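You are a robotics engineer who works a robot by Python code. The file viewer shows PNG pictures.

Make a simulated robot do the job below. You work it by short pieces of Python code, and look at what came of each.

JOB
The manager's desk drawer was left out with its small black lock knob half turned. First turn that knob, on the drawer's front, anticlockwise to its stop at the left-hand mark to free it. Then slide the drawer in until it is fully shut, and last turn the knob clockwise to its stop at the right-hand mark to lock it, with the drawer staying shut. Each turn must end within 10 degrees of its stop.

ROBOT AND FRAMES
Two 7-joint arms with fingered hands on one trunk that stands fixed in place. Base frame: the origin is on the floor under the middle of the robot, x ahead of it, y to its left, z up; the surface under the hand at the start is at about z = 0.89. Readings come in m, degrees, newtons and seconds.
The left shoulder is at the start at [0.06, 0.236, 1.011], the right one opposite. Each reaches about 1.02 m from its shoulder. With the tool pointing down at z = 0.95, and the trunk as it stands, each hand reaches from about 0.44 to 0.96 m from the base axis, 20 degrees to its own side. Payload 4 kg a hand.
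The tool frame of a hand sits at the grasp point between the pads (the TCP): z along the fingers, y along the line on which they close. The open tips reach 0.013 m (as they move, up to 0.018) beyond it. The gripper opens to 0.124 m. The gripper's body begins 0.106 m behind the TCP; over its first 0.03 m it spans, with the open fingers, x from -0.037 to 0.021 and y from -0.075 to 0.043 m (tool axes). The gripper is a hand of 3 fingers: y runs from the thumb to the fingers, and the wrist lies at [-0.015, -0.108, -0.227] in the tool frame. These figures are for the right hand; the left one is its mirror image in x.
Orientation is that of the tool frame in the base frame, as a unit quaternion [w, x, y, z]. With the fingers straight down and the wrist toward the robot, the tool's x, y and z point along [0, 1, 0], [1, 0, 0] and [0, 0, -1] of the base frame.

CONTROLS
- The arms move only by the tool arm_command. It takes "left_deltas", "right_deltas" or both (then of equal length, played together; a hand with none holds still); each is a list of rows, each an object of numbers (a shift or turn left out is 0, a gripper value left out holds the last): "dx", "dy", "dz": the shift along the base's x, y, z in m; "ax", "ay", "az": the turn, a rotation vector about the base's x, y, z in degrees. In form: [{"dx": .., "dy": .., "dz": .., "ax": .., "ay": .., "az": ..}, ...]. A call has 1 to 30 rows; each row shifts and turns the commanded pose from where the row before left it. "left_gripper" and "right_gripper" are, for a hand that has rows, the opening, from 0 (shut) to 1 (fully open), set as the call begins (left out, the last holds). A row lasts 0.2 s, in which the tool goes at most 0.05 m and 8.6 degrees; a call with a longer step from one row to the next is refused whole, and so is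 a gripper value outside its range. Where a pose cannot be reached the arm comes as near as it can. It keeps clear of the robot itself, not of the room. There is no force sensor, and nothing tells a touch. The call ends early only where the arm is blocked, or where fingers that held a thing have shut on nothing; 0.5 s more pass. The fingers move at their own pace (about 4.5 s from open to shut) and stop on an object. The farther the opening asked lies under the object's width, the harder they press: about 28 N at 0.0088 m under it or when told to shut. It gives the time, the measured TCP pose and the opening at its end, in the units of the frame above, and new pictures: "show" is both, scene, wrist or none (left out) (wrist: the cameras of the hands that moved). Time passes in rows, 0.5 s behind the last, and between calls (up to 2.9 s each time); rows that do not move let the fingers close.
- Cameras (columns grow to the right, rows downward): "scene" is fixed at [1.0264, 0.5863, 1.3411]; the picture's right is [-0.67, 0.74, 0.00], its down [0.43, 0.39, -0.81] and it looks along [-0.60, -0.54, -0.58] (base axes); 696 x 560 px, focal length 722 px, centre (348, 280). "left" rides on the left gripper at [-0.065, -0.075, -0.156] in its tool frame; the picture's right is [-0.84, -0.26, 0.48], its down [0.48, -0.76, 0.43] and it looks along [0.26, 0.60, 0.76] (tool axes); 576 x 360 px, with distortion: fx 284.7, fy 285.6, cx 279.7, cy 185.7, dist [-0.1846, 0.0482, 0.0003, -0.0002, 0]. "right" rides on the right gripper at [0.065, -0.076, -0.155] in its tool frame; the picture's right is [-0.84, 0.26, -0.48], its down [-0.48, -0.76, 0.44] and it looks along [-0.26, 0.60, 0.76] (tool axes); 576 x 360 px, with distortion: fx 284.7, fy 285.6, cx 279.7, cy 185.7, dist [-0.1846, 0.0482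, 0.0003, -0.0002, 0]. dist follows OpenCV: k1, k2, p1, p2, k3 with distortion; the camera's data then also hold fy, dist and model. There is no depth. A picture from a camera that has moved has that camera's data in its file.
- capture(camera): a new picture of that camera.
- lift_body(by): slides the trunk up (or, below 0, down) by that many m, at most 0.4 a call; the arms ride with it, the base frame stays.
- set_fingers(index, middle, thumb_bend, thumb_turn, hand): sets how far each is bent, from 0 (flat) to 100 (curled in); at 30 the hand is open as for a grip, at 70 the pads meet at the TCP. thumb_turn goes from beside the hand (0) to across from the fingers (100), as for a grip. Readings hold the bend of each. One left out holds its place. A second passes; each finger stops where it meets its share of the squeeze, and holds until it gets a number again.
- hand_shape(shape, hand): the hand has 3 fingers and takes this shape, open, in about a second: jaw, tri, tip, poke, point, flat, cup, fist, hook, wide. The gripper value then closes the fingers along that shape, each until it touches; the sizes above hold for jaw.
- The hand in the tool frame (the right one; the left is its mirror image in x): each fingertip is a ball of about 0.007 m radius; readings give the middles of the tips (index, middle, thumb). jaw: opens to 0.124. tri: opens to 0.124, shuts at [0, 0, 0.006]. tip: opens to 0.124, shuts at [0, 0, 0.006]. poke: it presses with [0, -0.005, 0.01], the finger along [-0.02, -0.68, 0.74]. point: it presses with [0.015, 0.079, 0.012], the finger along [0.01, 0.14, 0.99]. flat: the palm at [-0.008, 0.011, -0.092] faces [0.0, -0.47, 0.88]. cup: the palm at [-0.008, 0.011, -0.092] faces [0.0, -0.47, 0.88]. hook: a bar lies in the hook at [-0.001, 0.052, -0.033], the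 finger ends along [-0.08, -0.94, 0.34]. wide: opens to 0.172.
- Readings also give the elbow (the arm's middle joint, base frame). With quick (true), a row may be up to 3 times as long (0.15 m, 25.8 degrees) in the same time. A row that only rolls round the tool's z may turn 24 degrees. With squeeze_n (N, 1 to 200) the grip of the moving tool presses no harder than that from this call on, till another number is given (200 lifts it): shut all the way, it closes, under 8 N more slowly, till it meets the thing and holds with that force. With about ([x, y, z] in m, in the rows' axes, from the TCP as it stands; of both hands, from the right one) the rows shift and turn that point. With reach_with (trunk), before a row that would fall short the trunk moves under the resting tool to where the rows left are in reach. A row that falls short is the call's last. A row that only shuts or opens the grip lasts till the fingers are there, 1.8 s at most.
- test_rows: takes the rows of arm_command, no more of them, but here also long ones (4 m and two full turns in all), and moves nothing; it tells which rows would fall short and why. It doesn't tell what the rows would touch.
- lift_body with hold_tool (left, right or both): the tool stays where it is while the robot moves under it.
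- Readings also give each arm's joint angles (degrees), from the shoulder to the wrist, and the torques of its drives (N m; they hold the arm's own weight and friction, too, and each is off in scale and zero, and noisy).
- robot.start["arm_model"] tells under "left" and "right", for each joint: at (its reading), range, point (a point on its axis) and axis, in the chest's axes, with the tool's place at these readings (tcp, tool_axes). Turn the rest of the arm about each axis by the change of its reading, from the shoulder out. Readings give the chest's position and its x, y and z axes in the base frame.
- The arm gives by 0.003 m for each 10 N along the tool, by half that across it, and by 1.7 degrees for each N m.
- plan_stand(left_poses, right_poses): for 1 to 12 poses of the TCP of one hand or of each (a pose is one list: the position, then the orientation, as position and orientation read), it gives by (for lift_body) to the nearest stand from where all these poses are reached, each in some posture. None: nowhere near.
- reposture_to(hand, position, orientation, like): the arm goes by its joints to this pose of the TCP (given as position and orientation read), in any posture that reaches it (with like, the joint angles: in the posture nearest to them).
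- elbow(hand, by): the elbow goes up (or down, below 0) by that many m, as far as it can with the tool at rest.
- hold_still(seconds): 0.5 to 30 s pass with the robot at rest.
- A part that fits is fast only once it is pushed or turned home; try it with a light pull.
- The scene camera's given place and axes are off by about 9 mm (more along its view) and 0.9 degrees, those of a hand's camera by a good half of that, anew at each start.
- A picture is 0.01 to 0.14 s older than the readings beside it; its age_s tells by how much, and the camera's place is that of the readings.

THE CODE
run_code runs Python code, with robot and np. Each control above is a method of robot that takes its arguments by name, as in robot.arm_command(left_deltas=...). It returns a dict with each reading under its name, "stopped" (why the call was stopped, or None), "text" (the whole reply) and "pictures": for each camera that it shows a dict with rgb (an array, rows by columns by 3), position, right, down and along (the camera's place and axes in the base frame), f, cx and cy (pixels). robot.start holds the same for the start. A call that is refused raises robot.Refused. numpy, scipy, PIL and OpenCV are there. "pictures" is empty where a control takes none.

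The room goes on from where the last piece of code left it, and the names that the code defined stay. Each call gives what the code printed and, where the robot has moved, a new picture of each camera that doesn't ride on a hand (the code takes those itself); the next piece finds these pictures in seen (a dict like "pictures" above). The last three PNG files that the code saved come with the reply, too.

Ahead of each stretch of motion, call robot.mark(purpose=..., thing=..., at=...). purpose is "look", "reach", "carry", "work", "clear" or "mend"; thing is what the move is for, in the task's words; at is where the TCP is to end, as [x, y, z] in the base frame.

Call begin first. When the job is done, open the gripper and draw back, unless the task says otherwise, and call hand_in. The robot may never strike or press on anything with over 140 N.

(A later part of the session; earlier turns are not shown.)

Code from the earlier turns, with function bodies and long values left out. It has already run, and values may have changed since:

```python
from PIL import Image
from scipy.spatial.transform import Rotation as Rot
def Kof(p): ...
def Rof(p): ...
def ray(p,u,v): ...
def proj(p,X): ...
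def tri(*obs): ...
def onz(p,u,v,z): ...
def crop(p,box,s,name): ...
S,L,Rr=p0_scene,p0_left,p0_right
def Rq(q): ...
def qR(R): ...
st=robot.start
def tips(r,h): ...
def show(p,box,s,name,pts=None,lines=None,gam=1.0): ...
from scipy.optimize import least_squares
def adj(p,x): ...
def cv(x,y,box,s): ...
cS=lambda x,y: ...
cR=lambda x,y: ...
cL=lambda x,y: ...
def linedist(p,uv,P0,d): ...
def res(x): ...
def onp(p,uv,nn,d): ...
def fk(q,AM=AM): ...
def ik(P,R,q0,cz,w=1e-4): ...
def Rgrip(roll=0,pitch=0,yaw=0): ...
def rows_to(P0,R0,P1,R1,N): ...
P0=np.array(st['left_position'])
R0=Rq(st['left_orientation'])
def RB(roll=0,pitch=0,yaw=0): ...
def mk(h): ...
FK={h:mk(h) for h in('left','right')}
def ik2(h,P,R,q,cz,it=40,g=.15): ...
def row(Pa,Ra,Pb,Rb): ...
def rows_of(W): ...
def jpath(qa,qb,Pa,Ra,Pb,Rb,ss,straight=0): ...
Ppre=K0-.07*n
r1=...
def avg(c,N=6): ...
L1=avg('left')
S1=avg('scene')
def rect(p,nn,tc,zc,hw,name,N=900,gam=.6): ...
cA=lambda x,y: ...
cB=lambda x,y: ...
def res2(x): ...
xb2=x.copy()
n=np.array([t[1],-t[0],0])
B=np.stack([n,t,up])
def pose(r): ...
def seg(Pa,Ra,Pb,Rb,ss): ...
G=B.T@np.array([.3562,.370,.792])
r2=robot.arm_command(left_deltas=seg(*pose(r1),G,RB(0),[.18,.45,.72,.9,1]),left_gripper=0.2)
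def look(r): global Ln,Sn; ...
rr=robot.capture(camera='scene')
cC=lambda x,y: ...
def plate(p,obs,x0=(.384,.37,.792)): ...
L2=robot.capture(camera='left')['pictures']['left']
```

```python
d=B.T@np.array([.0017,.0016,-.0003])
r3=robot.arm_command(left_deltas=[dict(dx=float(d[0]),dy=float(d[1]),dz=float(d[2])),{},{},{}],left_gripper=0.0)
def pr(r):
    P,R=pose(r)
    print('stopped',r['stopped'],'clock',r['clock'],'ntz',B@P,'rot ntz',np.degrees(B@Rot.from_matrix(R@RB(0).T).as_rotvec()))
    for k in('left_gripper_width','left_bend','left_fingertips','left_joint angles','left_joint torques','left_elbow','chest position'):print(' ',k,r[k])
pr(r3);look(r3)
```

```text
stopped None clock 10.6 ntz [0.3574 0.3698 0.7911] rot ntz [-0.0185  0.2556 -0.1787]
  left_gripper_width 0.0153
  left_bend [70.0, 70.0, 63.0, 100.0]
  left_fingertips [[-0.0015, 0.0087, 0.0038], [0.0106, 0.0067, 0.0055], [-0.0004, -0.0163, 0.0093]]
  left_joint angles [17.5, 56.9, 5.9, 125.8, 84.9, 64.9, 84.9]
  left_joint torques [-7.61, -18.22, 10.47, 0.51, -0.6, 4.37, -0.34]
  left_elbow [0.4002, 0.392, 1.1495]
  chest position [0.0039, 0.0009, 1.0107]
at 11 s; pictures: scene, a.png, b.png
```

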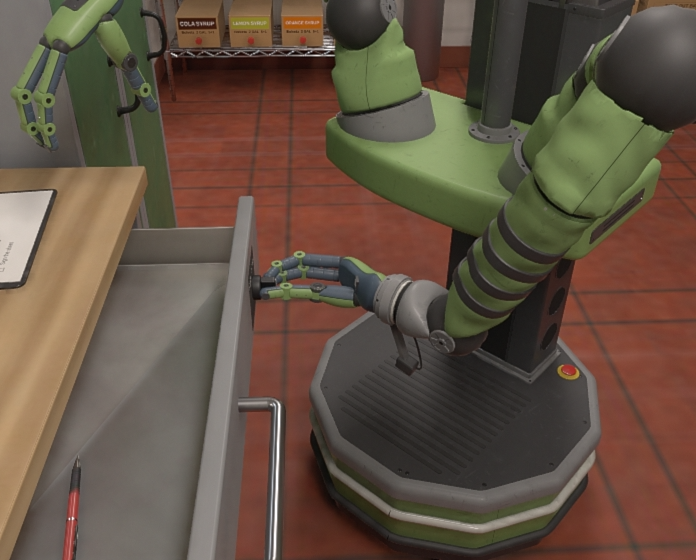

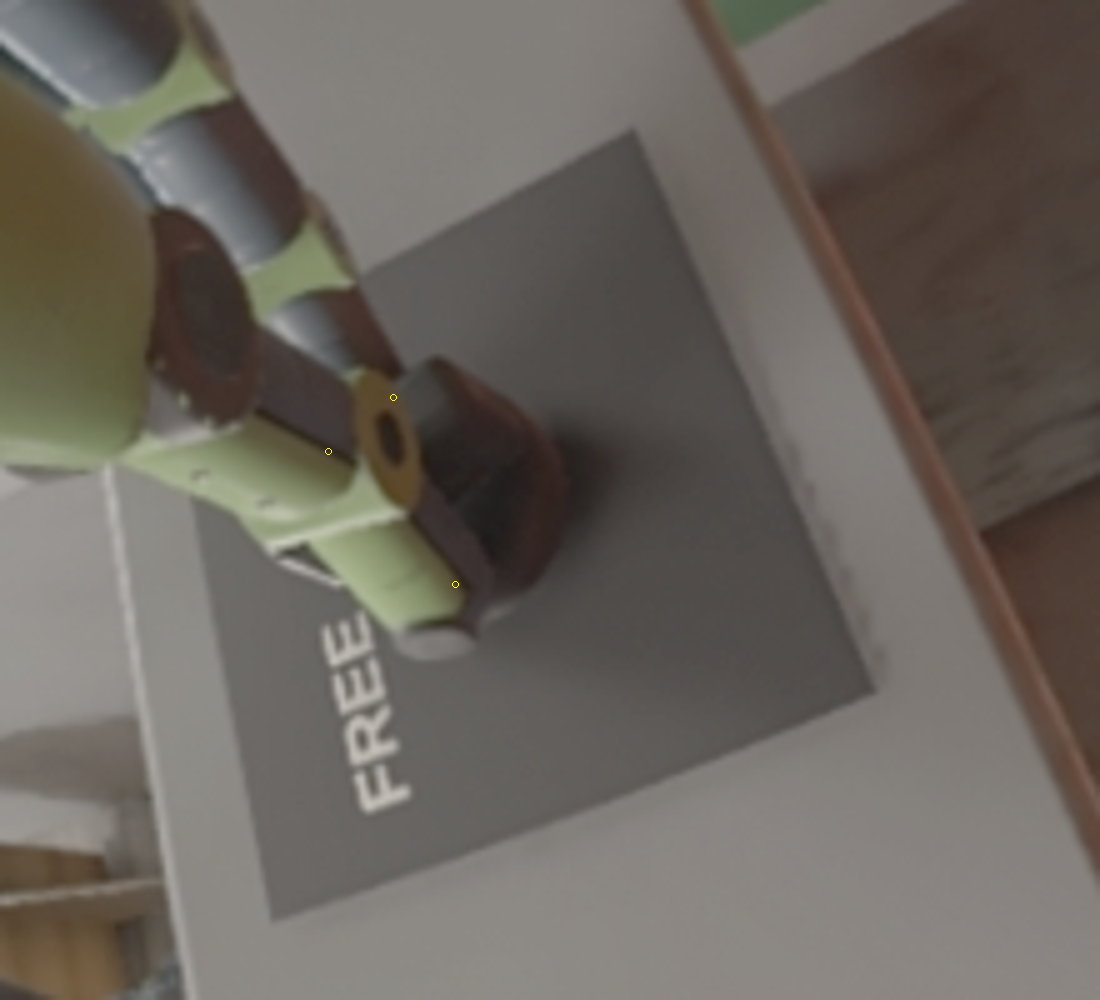

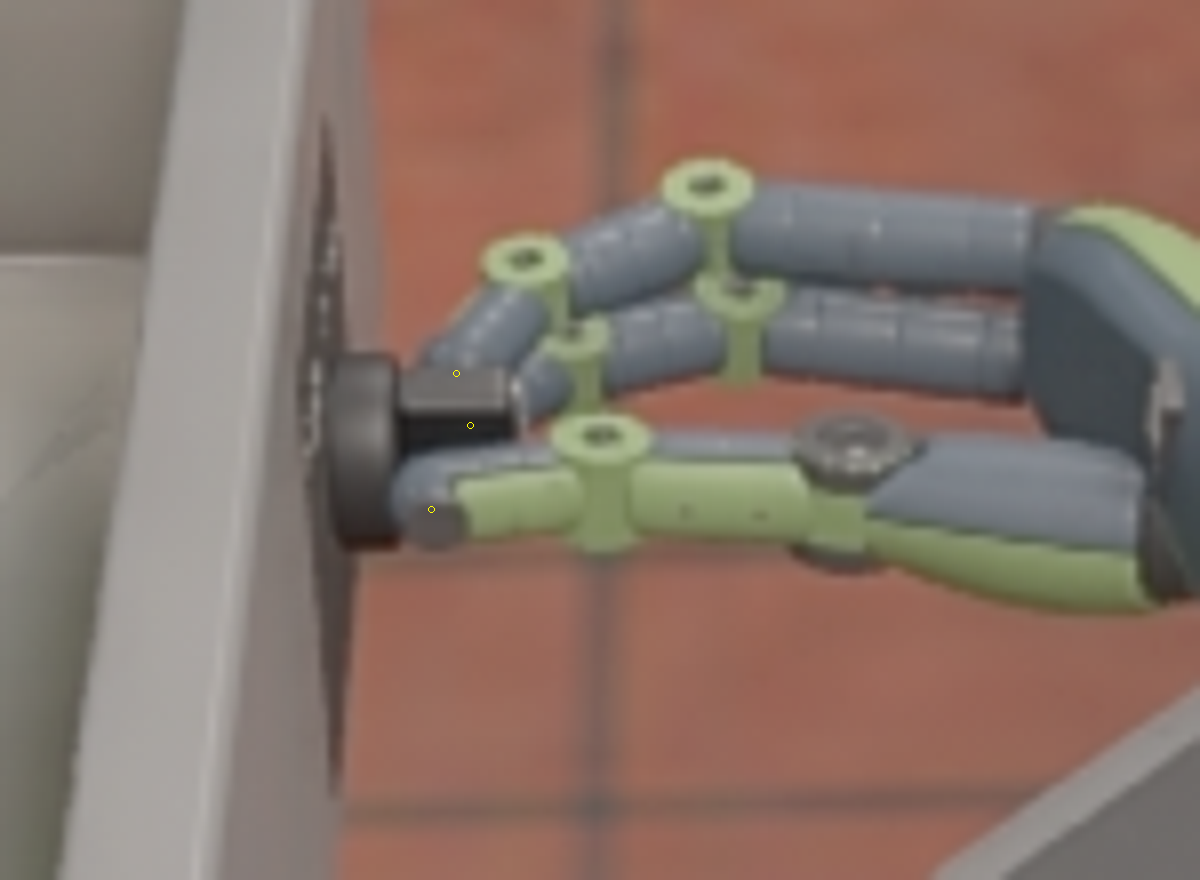

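```python
def force(ra,rb):
    J=FK['left'](np.radians(rb['left_joint angles']))[3]
    dt=np.array(rb['left_joint torques'])-np.array(ra['left_joint torques'])
    w=np.array([1,1,1,1,3,3,3.])
    F=np.linalg.lstsq(J[:3].T*w[:,None],dt*w,rcond=None)[0]
    return B@F,np.round(dt-J[:3].T@F,2)
print(force(r2,r3))
print(plate(Ln,[((-1,-1),cC(634,127)),((1,-1),cC(876,691)),((1,1),cC(272,921))]))
L3=robot.capture(camera='left')['pictures']['left'];P,R=pose(r3);print(R.T@(L3['position']-P))
print(r3['text'])
def knob_lines(c,ang,th=.0053,hl=.015):
    ca,sa=np.cos(np.radians(ang)),np.sin(np.radians(ang))
    e1=np.array([0,-sa,ca]);e2=np.array([0,ca,sa]);e0=np.array([1.,0,0]);c=np.array(c);Ls=[]
    sq=[(1,1),(1,-1),(-1,-1),(-1,1),(1,1)]
    for dn in(-.012,-.0315): Ls.append([B.T@(c+e0*dn+e1*hl*a+e2*th*b) for a,b in sq])
    for a,b in sq[:4]: Ls.append([B.T@(c+e0*dn+e1*hl*a+e2*th*b) for dn in(-.012,-.0315)])
    for dn in(0,-.012): Ls.append([B.T@(c+e0*dn+.017*(e1*np.cos(a)+e2*np.sin(a))) for a in np.linspace(0,2*np.pi,40)])
    return Ls
show(Ln,(240,200,340,300),10,'a.png',tips(r3,'left'),gam=.5)
c3=plate(Ln,[((-1,-1),cC(634,127)),((1,-1),cC(876,691)),((1,1),cC(272,921))])[0]
show(Ln,(240,200,340,300),10,'b.png',tips(r3,'left'),knob_lines(c3,-12),gam=.5)
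show(adj(L1,xb2[6:12]),(275,235,365,315),10,'c.png',None,knob_lines([.3839,.3701,.7926],0),gam=.5)
```

```text
(array([-1.8072, -0.0086, 10.5521]), array([ 0.48,  1.53, -0.15, -0.32,  0.07,  0.29, -0.04]))
(array([0.3825, 0.3707, 0.7932]), array([-0.1, -0.1, -0.1,  0.1,  0.2,  0.1]))
[-0.0647 -0.075  -0.1566]
clock: 10.6
left_position: [0.5142, 0.0074, 0.7911]
left_orientation: [0.272, 0.654, -0.273, 0.651]
left_gripper_width: 0.0153
left_shape: jaw
left_bend: [70.0, 70.0, 63.0, 100.0]
left_fingertips: [[-0.0015, 0.0087, 0.0038], [0.0106, 0.0067, 0.0055], [-0.0004, -0.0163, 0.0093]]
left_joint angles: [17.5, 56.9, 5.9, 125.8, 84.9, 64.9, 84.9]
left_joint torques: [-7.61, -18.22, 10.47, 0.51, -0.6, 4.37, -0.34]
left_elbow: [0.4002, 0.392, 1.1495]
right_position: [0.6262, -0.1487, 1.0148]
right_orientation: [-0.001, 0.706, 0.709, -0.001]
right_gripper_width: 0.1235
right_shape: jaw
right_bend: [30.0, 30.0, 30.0, 98.0]
right_fingertips: [[0.0077, 0.0693, 0.0048], [-0.0088, 0.0688, 0.0049], [-0.0002, -0.0689, 0.0014]]
right_joint angles: [-10.9, 16.5, 8.3, 107.8, -55.4, 36.0, 52.0]
right_joint torques: [-5.92, -14.61, 4.03, -7.05, -0.2, -0.39, 0.17]
right_elbow: [0.2066, -0.3329, 1.3728]
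left joints allow a turn about the tool's z of: [100.0, -200.0]
trunk travel left (down, up): [-0.374, 0.216]
chest position: [0.0039, 0.0009, 1.0107]
chest axes: [[1.0, 0.0001, -0.0024], [-0.0001, 1.0, -0.0003], [0.0024, 0.0003, 1.0]]
at 11 s; pictures: a.png, b.png, c.png
```

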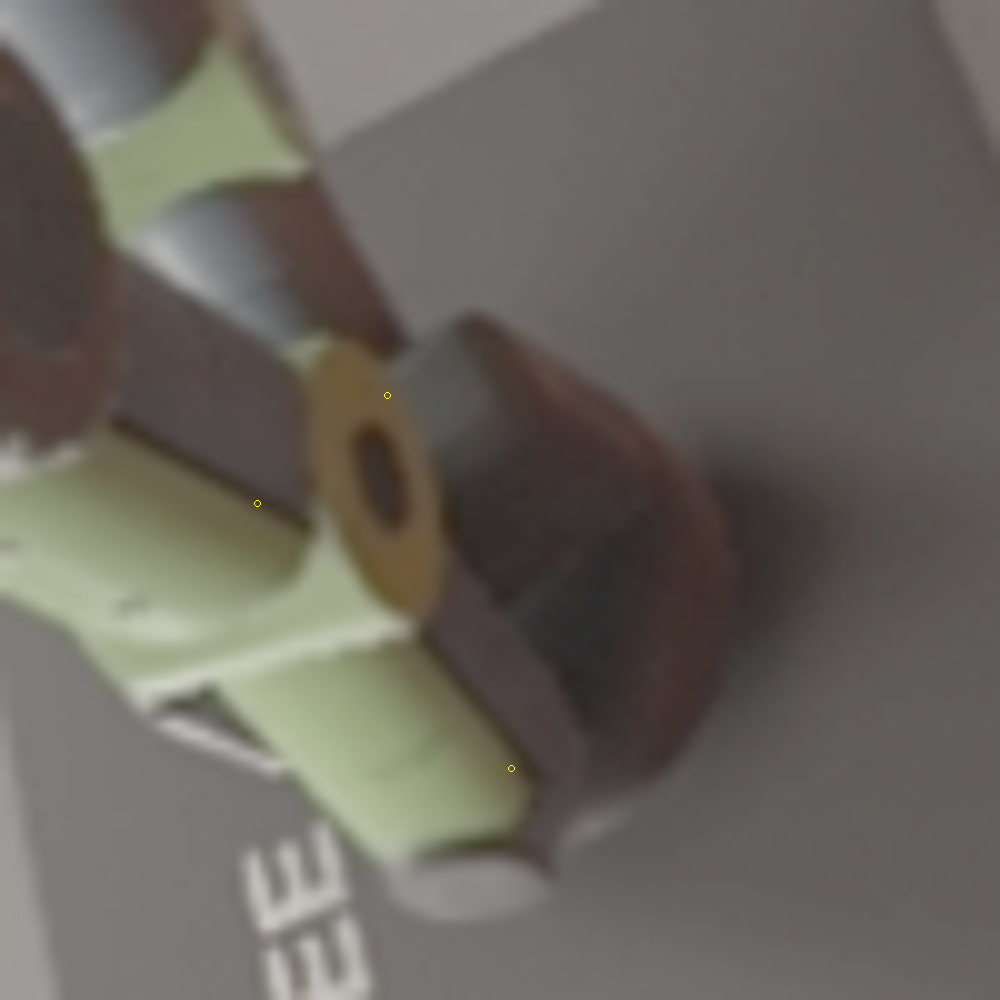

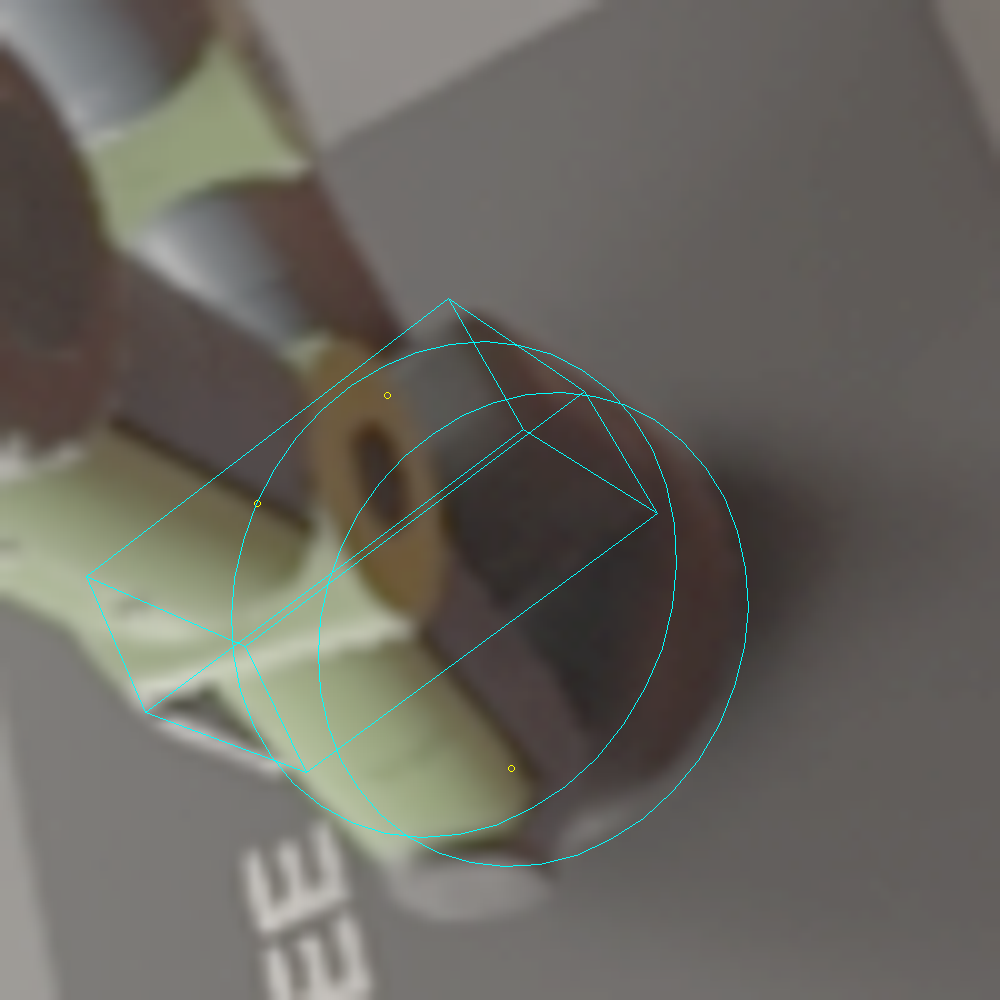

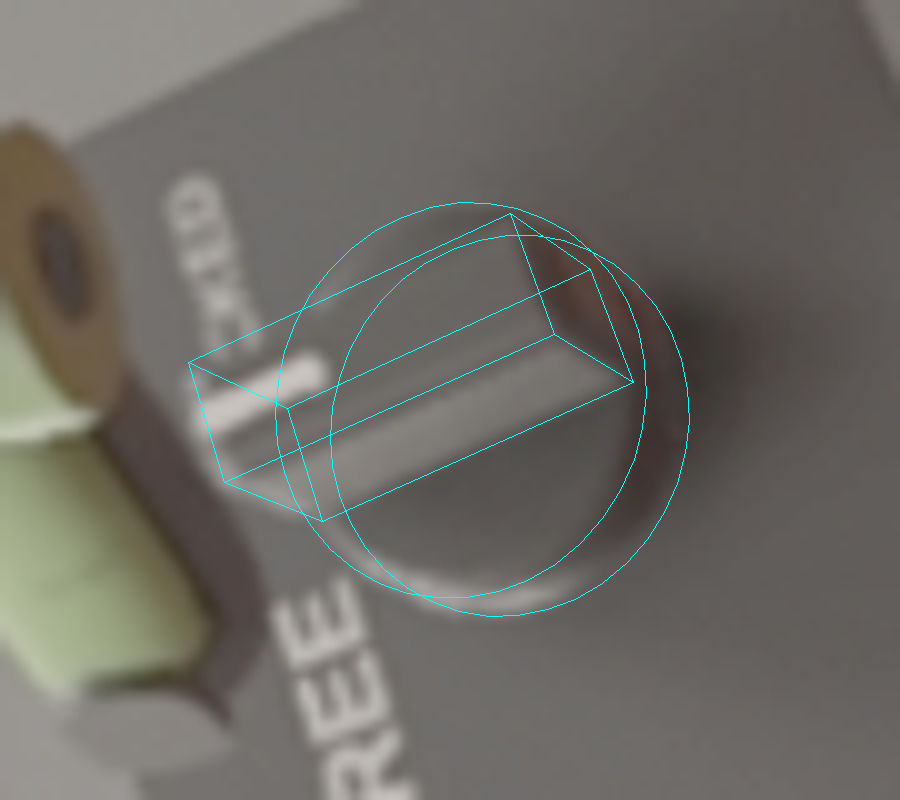

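```python
def turn(angs,dn=None):
    dn=np.zeros(len(angs)) if dn is None else dn
    return [dict(dx=float(n[0]*d),dy=float(n[1]*d),ax=float(n[0]*a),ay=float(n[1]*a)) for a,d in zip(angs,dn)]
robot.mark(purpose='work',thing='lock knob',at=[float(c) for c in pose(r3)[0]])
ab=[float(c) for c in B.T@np.array([0,.0004,.0012])]
r4=robot.arm_command(left_deltas=turn([-5,-8,-8,-8,-6,-4]),about=ab)
pr(r4);print(force(r2,r4));look(r4)
```

```text
stopped None clock 12.4 ntz [0.3571 0.3681 0.7923] rot ntz [-39.2478  -0.1171  -0.1517]
  left_gripper_width 0.0146
  left_bend [70.0, 70.0, 62.0, 100.0]
  left_fingertips [[-0.0008, 0.0066, 0.0042], [0.0106, 0.0067, 0.0055], [0.004, -0.0171, 0.0084]]
  left_joint angles [25.0, 68.6, 10.4, 120.5, 83.2, 82.4, 110.5]
  left_joint torques [-6.84, -17.95, 12.22, 2.76, -0.98, 4.52, -0.11]
  left_elbow [0.4117, 0.4194, 1.0589]
  chest position [0.004, 0.0008, 1.0108]
(array([-3.3088, -0.0986, 11.7365]), array([1.16, 1.61, 0.97, 0.87, 0.25, 0.16, 0.01]))
at 12 s; pictures: scene, a.png, b.png
```

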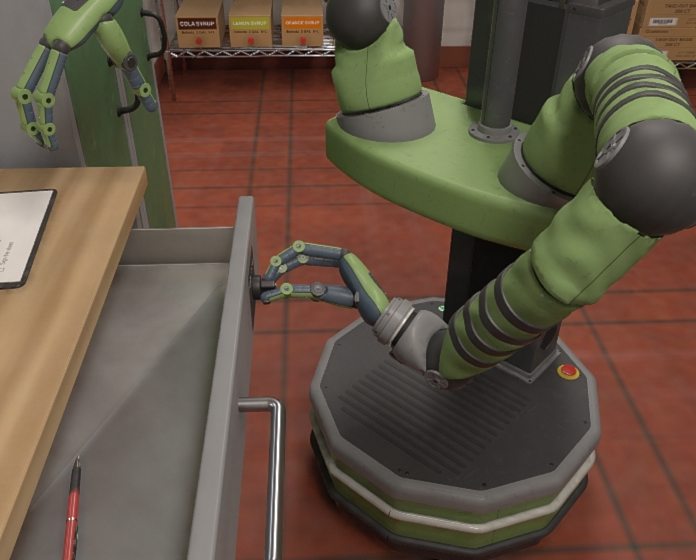

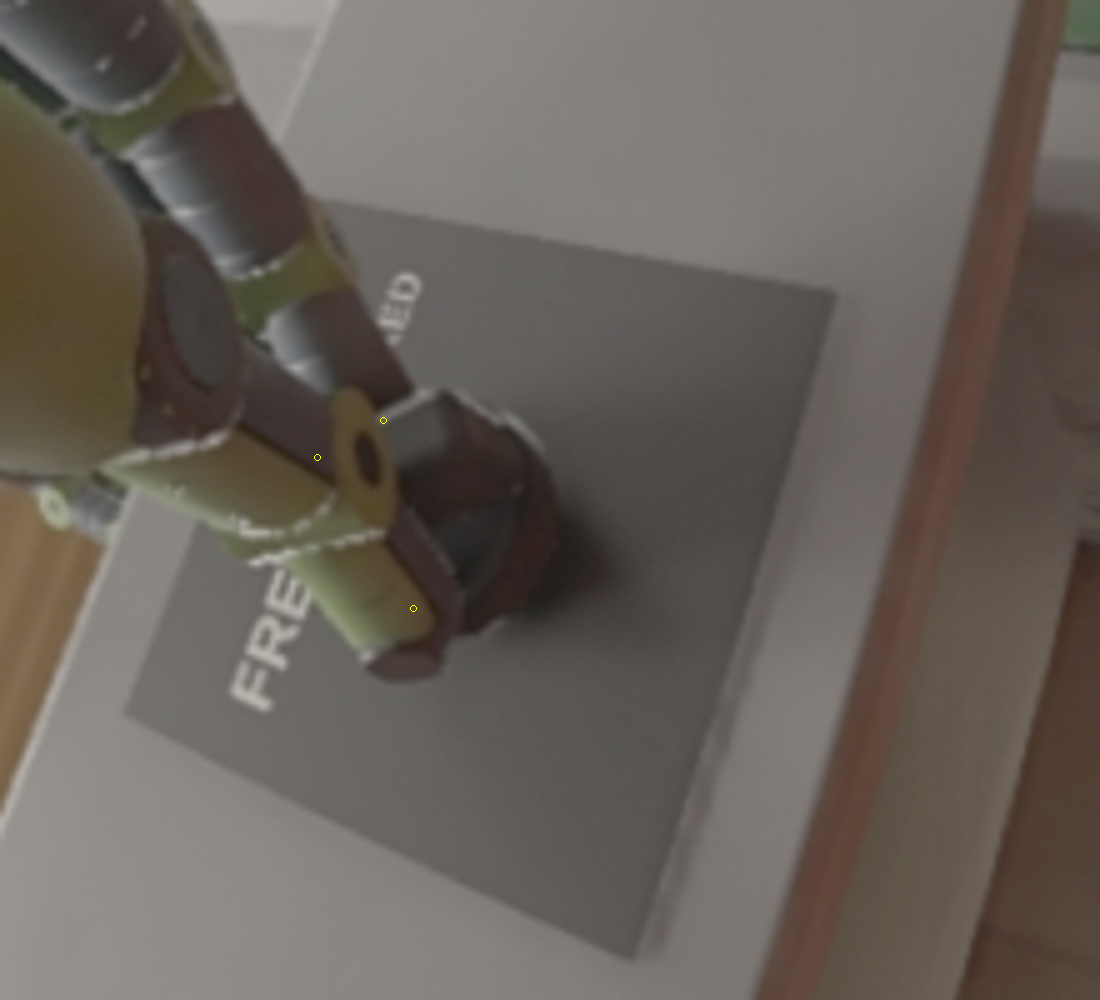

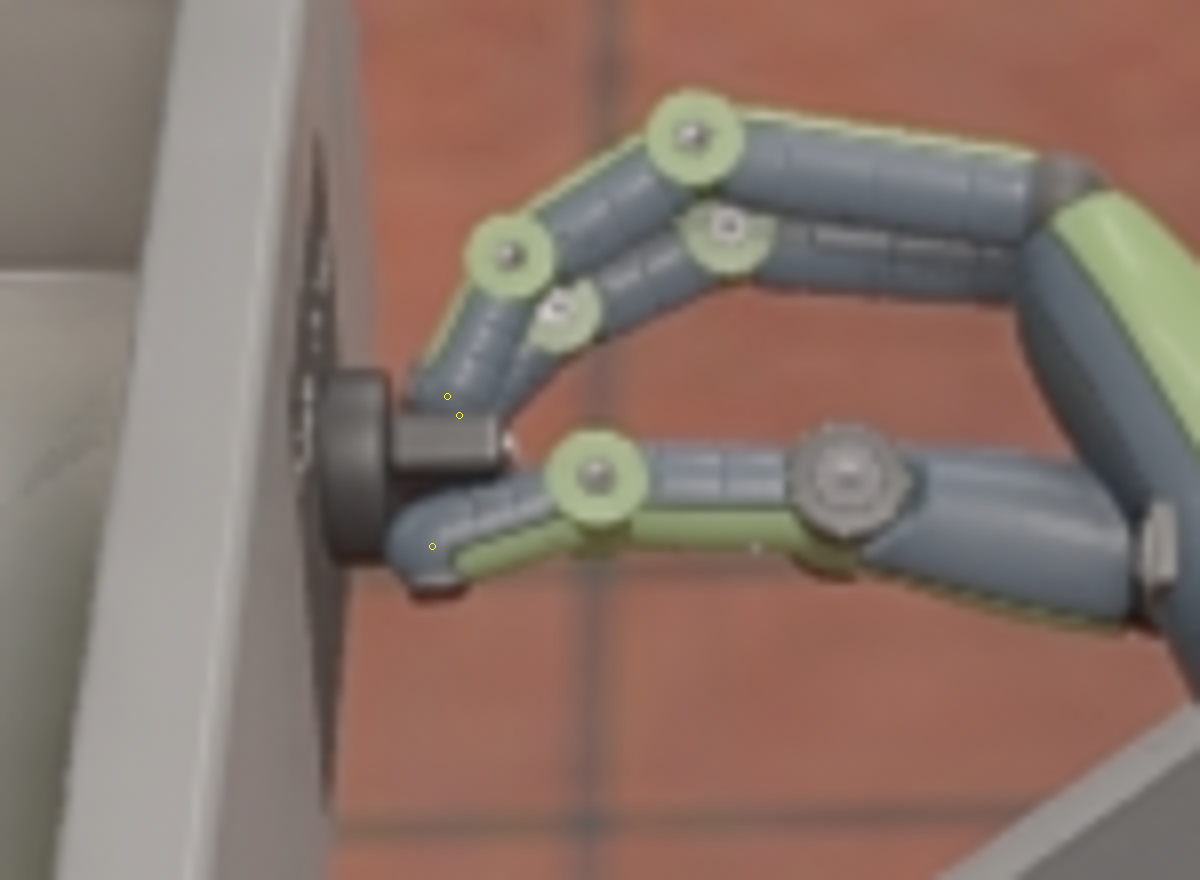

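```python
c4,e=plate(Ln,[((-1,-1),cC(836,291)),((1,-1),cC(634,961)),((1,1),cC(124,712))]);print(c4,e)
u,v=proj(Sn,pose(r4)[0])[0].astype(int); bx=(u-60,v-55)
Kc=np.array([.3839,.3701,.7915])
for ang in (0,-30,-35,-40,-45,-50,-55,-60):
    Ls=knob_lines(Kc,ang); uv=proj(Sn,np.array(Ls[1][:2])); print(ang,(uv+.5-bx)[:,1]*8)
def strip(p,box,s,c,angs,name,gam=.5):
    ims=[]
    for a in angs:
        show(p,box,s,'/tmp/t.png',None,None if a is None else knob_lines(c,a)[:6],gam=gam); ims.append(np.array(Image.open('/tmp/t.png')))
    Image.fromarray(np.vstack([np.hstack(ims[:2]),np.hstack(ims[2:])])).save(name)
strip(Ln,(250,220,330,300),7,c4,[None,-38,-45,-52],'a.png')
strip(Sn,(248,268,288,308),14,Kc,[None,-38,-45,-52],'b.png')
S4,L4=Sn,Ln
```

```text
[0.3829 0.3708 0.793 ] [ 0.1 -0.1 -0.1 -0.3 -0.   0.5]
0 [406.9421 370.1043]
-30 [454.0192 395.402 ]
-35 [462.4721 401.6821]
-40 [470.9218 408.4395]
-45 [479.3007 415.622 ]
-50 [487.5421 423.1733]
-55 [495.5802 431.0342]
-60 [503.3513 439.1424]
at 12 s; pictures: a.png, t.png, b.png
```

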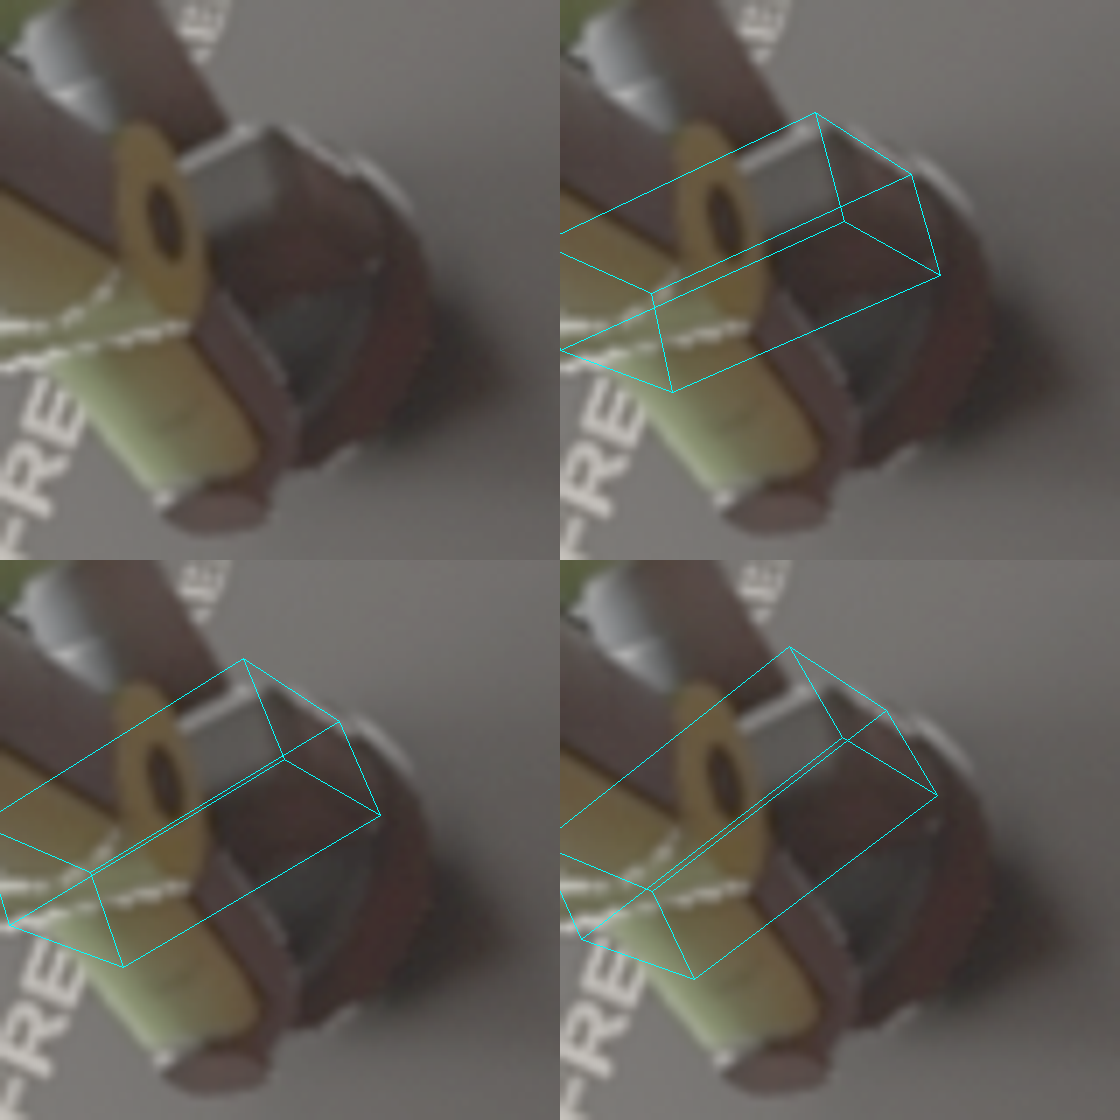

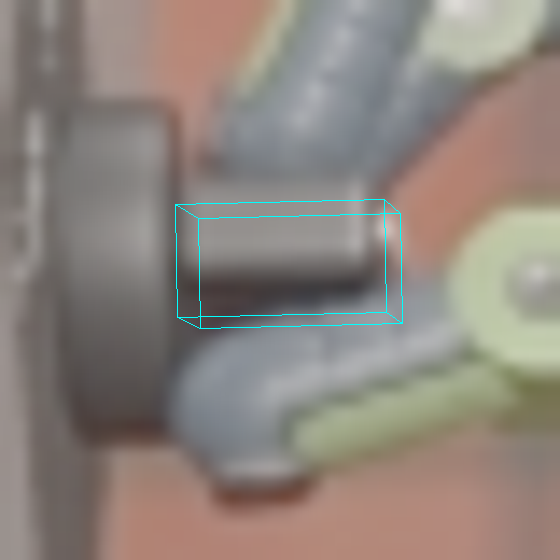

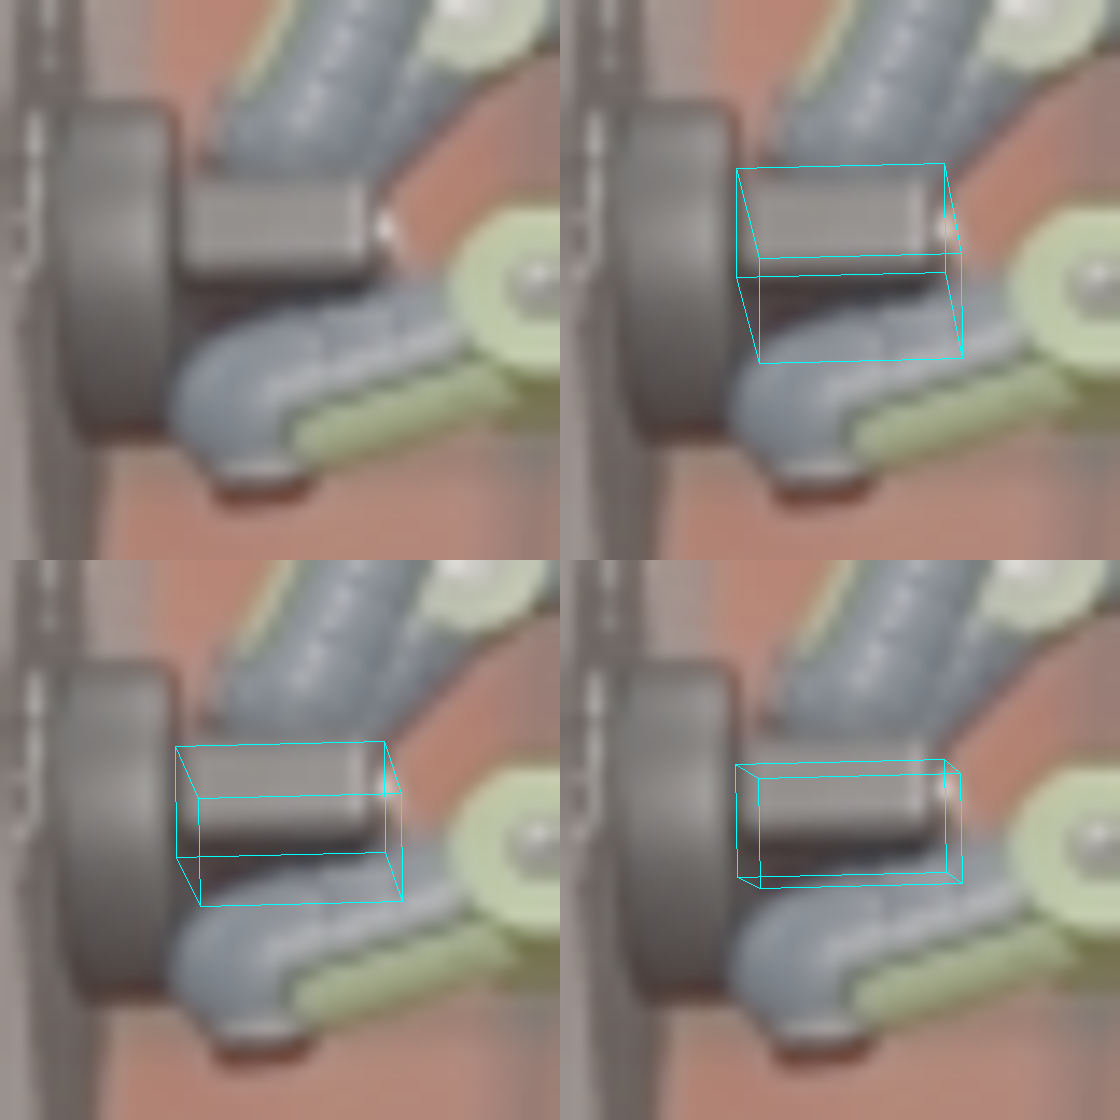

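```python
r5=robot.arm_command(left_deltas=turn([-5,-5,-3]),about=[float(c) for c in B.T@np.array([0,.0015,.0005])])
pr(r5);print(force(r2,r5));look(r5)
show(Sn,(bx[0],bx[1],bx[0]+150,bx[1]+110),8,'b.png',tips(r5,'left'),gam=.7)
```

```text
stopped None clock 13.6 ntz [0.3572 0.367  0.7921] rot ntz [-52.0987  -0.1291  -0.0211]
  left_gripper_width 0.0146
  left_bend [70.0, 69.0, 62.0, 100.0]
  left_fingertips [[-0.0015, 0.0062, 0.0039], [0.0096, 0.0083, 0.0044], [0.0061, -0.0165, 0.0077]]
  left_joint angles [27.2, 72.4, 12.2, 119.8, 84.8, 86.8, 118.0]
  left_joint torques [-6.72, -17.21, 11.07, 2.41, -1.16, 3.67, 0.09]
  left_elbow [0.4111, 0.4255, 1.0317]
  chest position [0.0039, 0.0007, 1.0108]
(array([-3.4501, -0.5741,  8.8318]), array([1.  , 1.23, 0.9 , 0.38, 0.11, 0.08, 0.  ]))
at 14 s; pictures: scene, a.png, b.png
```

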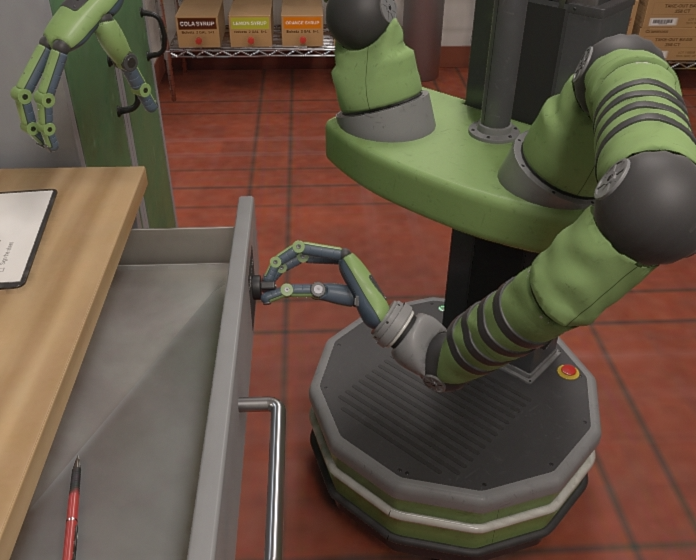

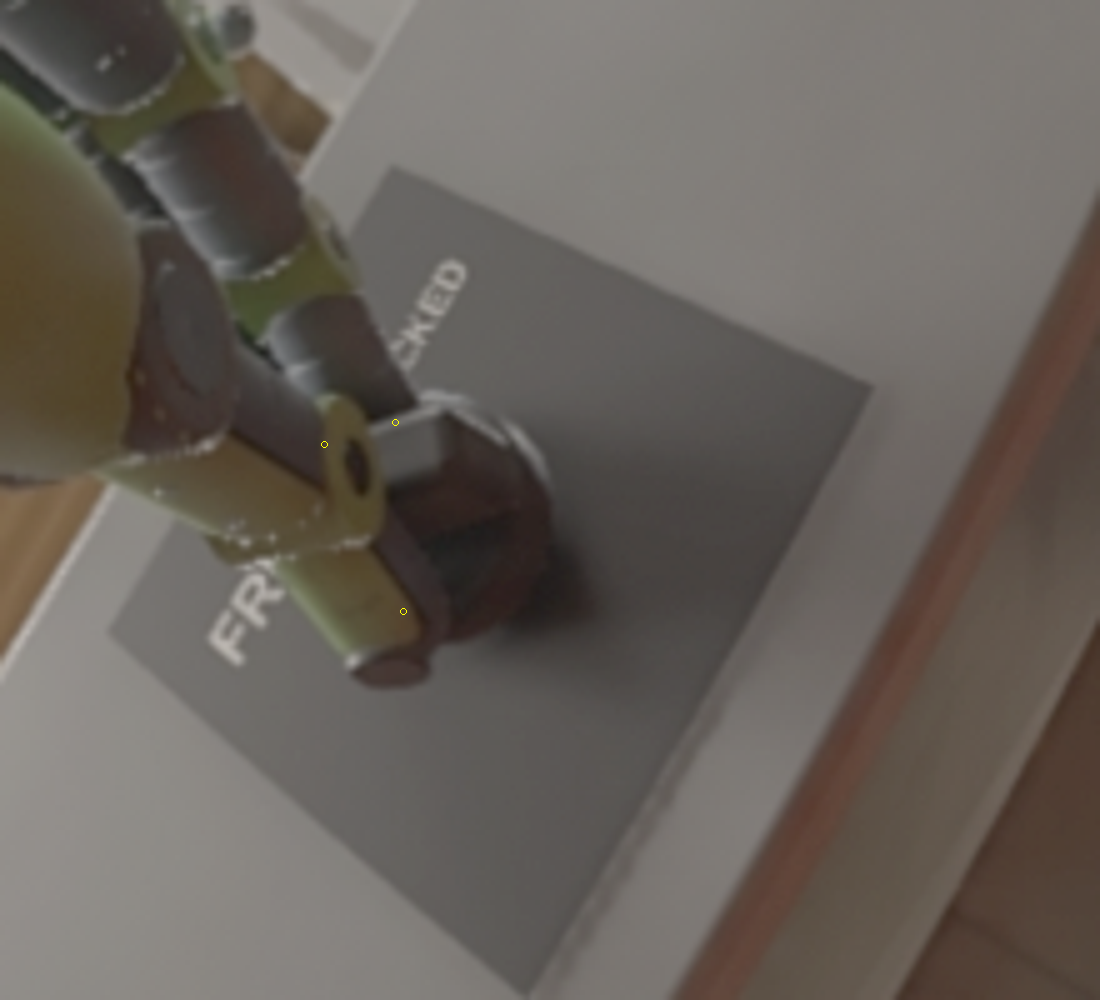

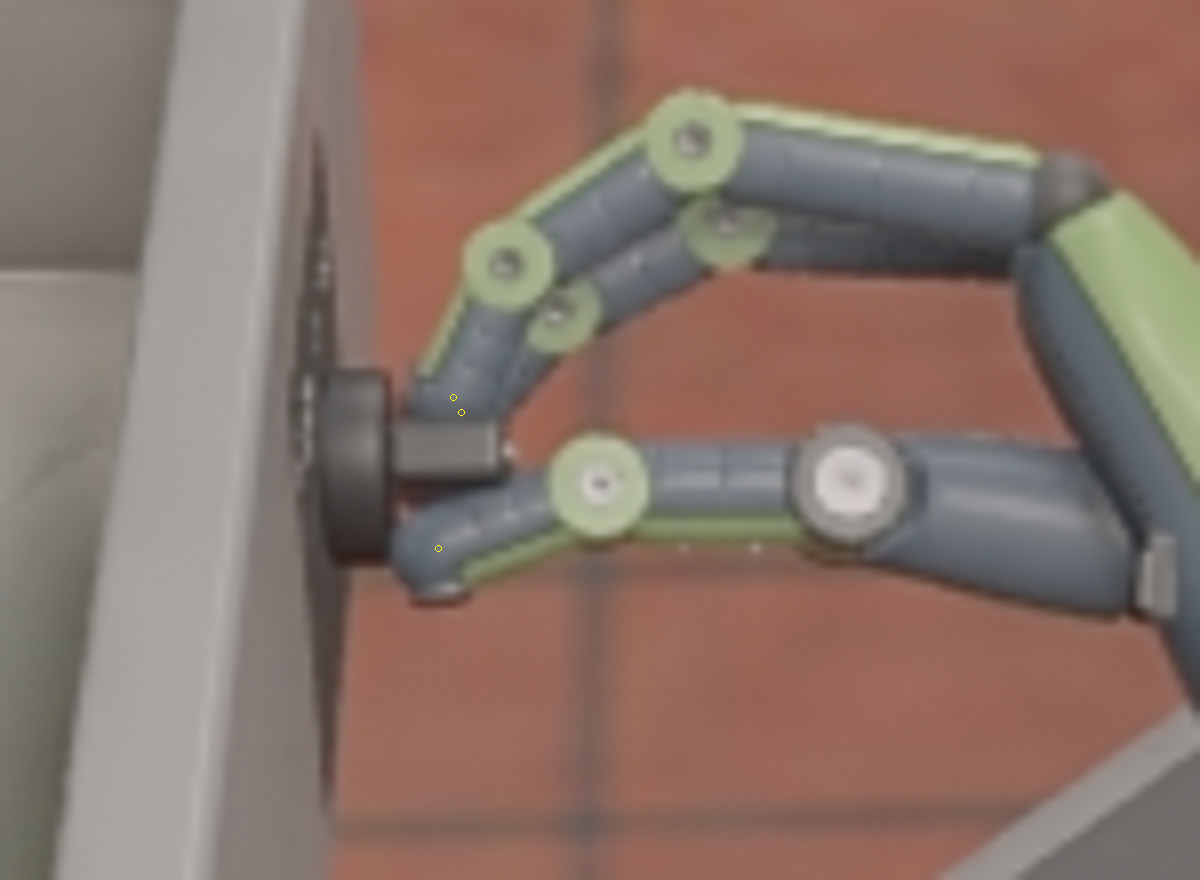

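```python
c5,e=plate(Ln,[((-1,-1),cC(875,386)),((1,-1),cC(525,995)),((1,1),cC(106,630)),((-1,1),cC(393,164))]);print(c5,e)
L5r=robot.capture(camera='left')['pictures']['left'];P,R=pose(r5);print(R.T@(L5r['position']-P))
S5,L5=Sn,Ln
rect(L4,c4[0]-.0315,c4[1],c4[2],.03,'a.png',N=720,gam=.5)
rect(L5,c5[0]-.0315,c5[1],c5[2],.03,'b.png',N=720,gam=.5)
rect(L5,c5[0]-.012,c5[1],c5[2],.03,'c.png',N=720,gam=.4)
for p in (S1,S4,S5):
    g=p['rgb'][272:292,263:273].astype(float).mean(1); print(np.round(g[:,0]).astype(int))
```

```text
[0.3824 0.371  0.7934] [-0.3 -0.3  0.3  0.1  0.3  0.4 -0.4 -0.2]
[-0.065  -0.0747 -0.1568]
[135 133 126 104  83  77  80  85  48  31  33  33  33  33  33  33  33  32
  33  33]
[103  93  92  85  85  77  67  59  60  76  88  88  90  91  65  35  18  23
  42  61]
[100  94  88  87  78  79  74  64  57  58  78  86  87  88  89  71  42  25
  35  49]
at 14 s; pictures: a.png, b.png, c.png
```

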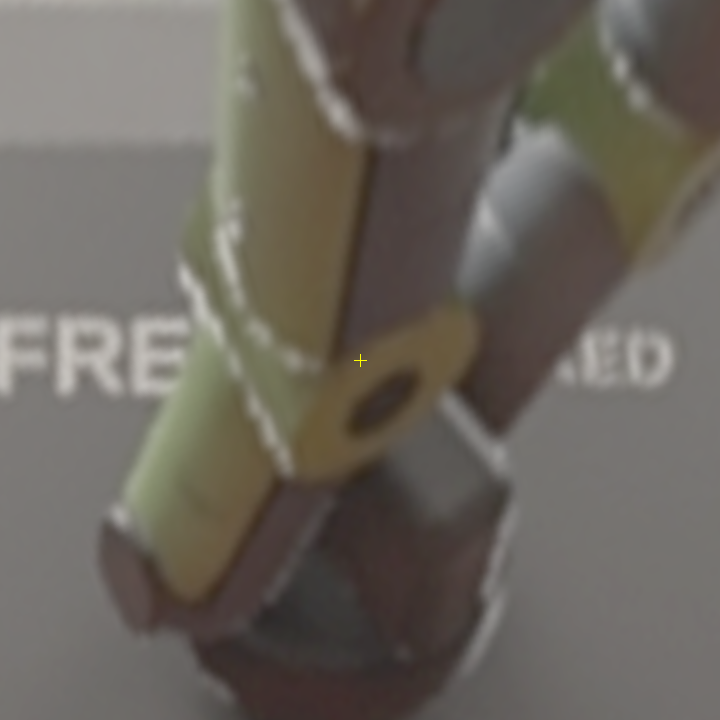

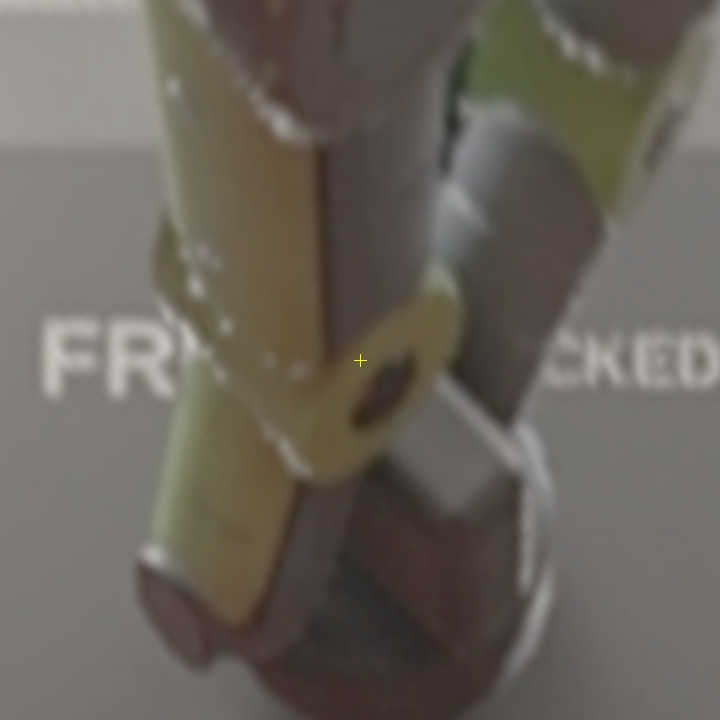

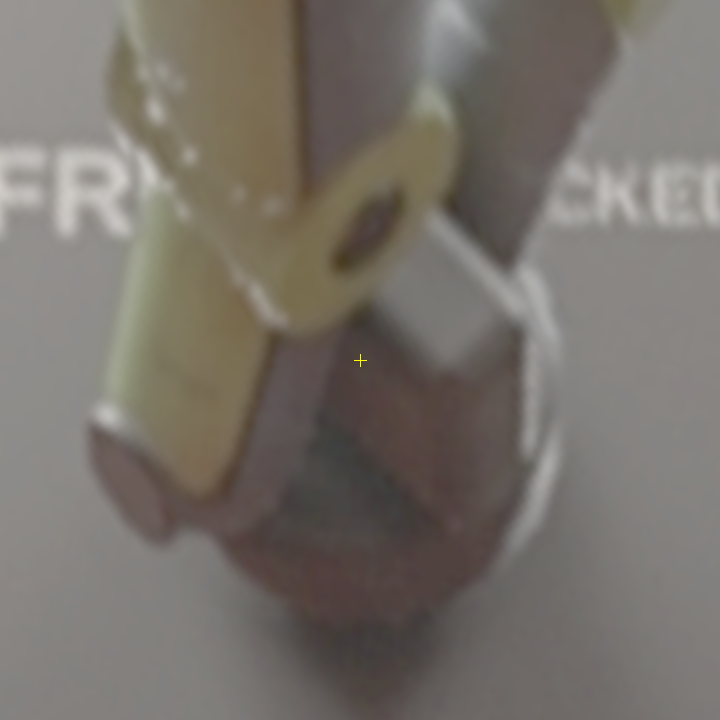

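```python
L1c=adj(L1,xb2[6:12]);L0c=adj(L,xb2[6:12])
show(L5,(0,0,576,360),2,'a.png',gam=.6)
show(L1c,(320,50,576,290),4,'b.png',gam=.6)
show(L0c,(210,10,400,200),5,'c.png',gam=.6)
```

```text
at 14 s; pictures: a.png, b.png, c.png
```

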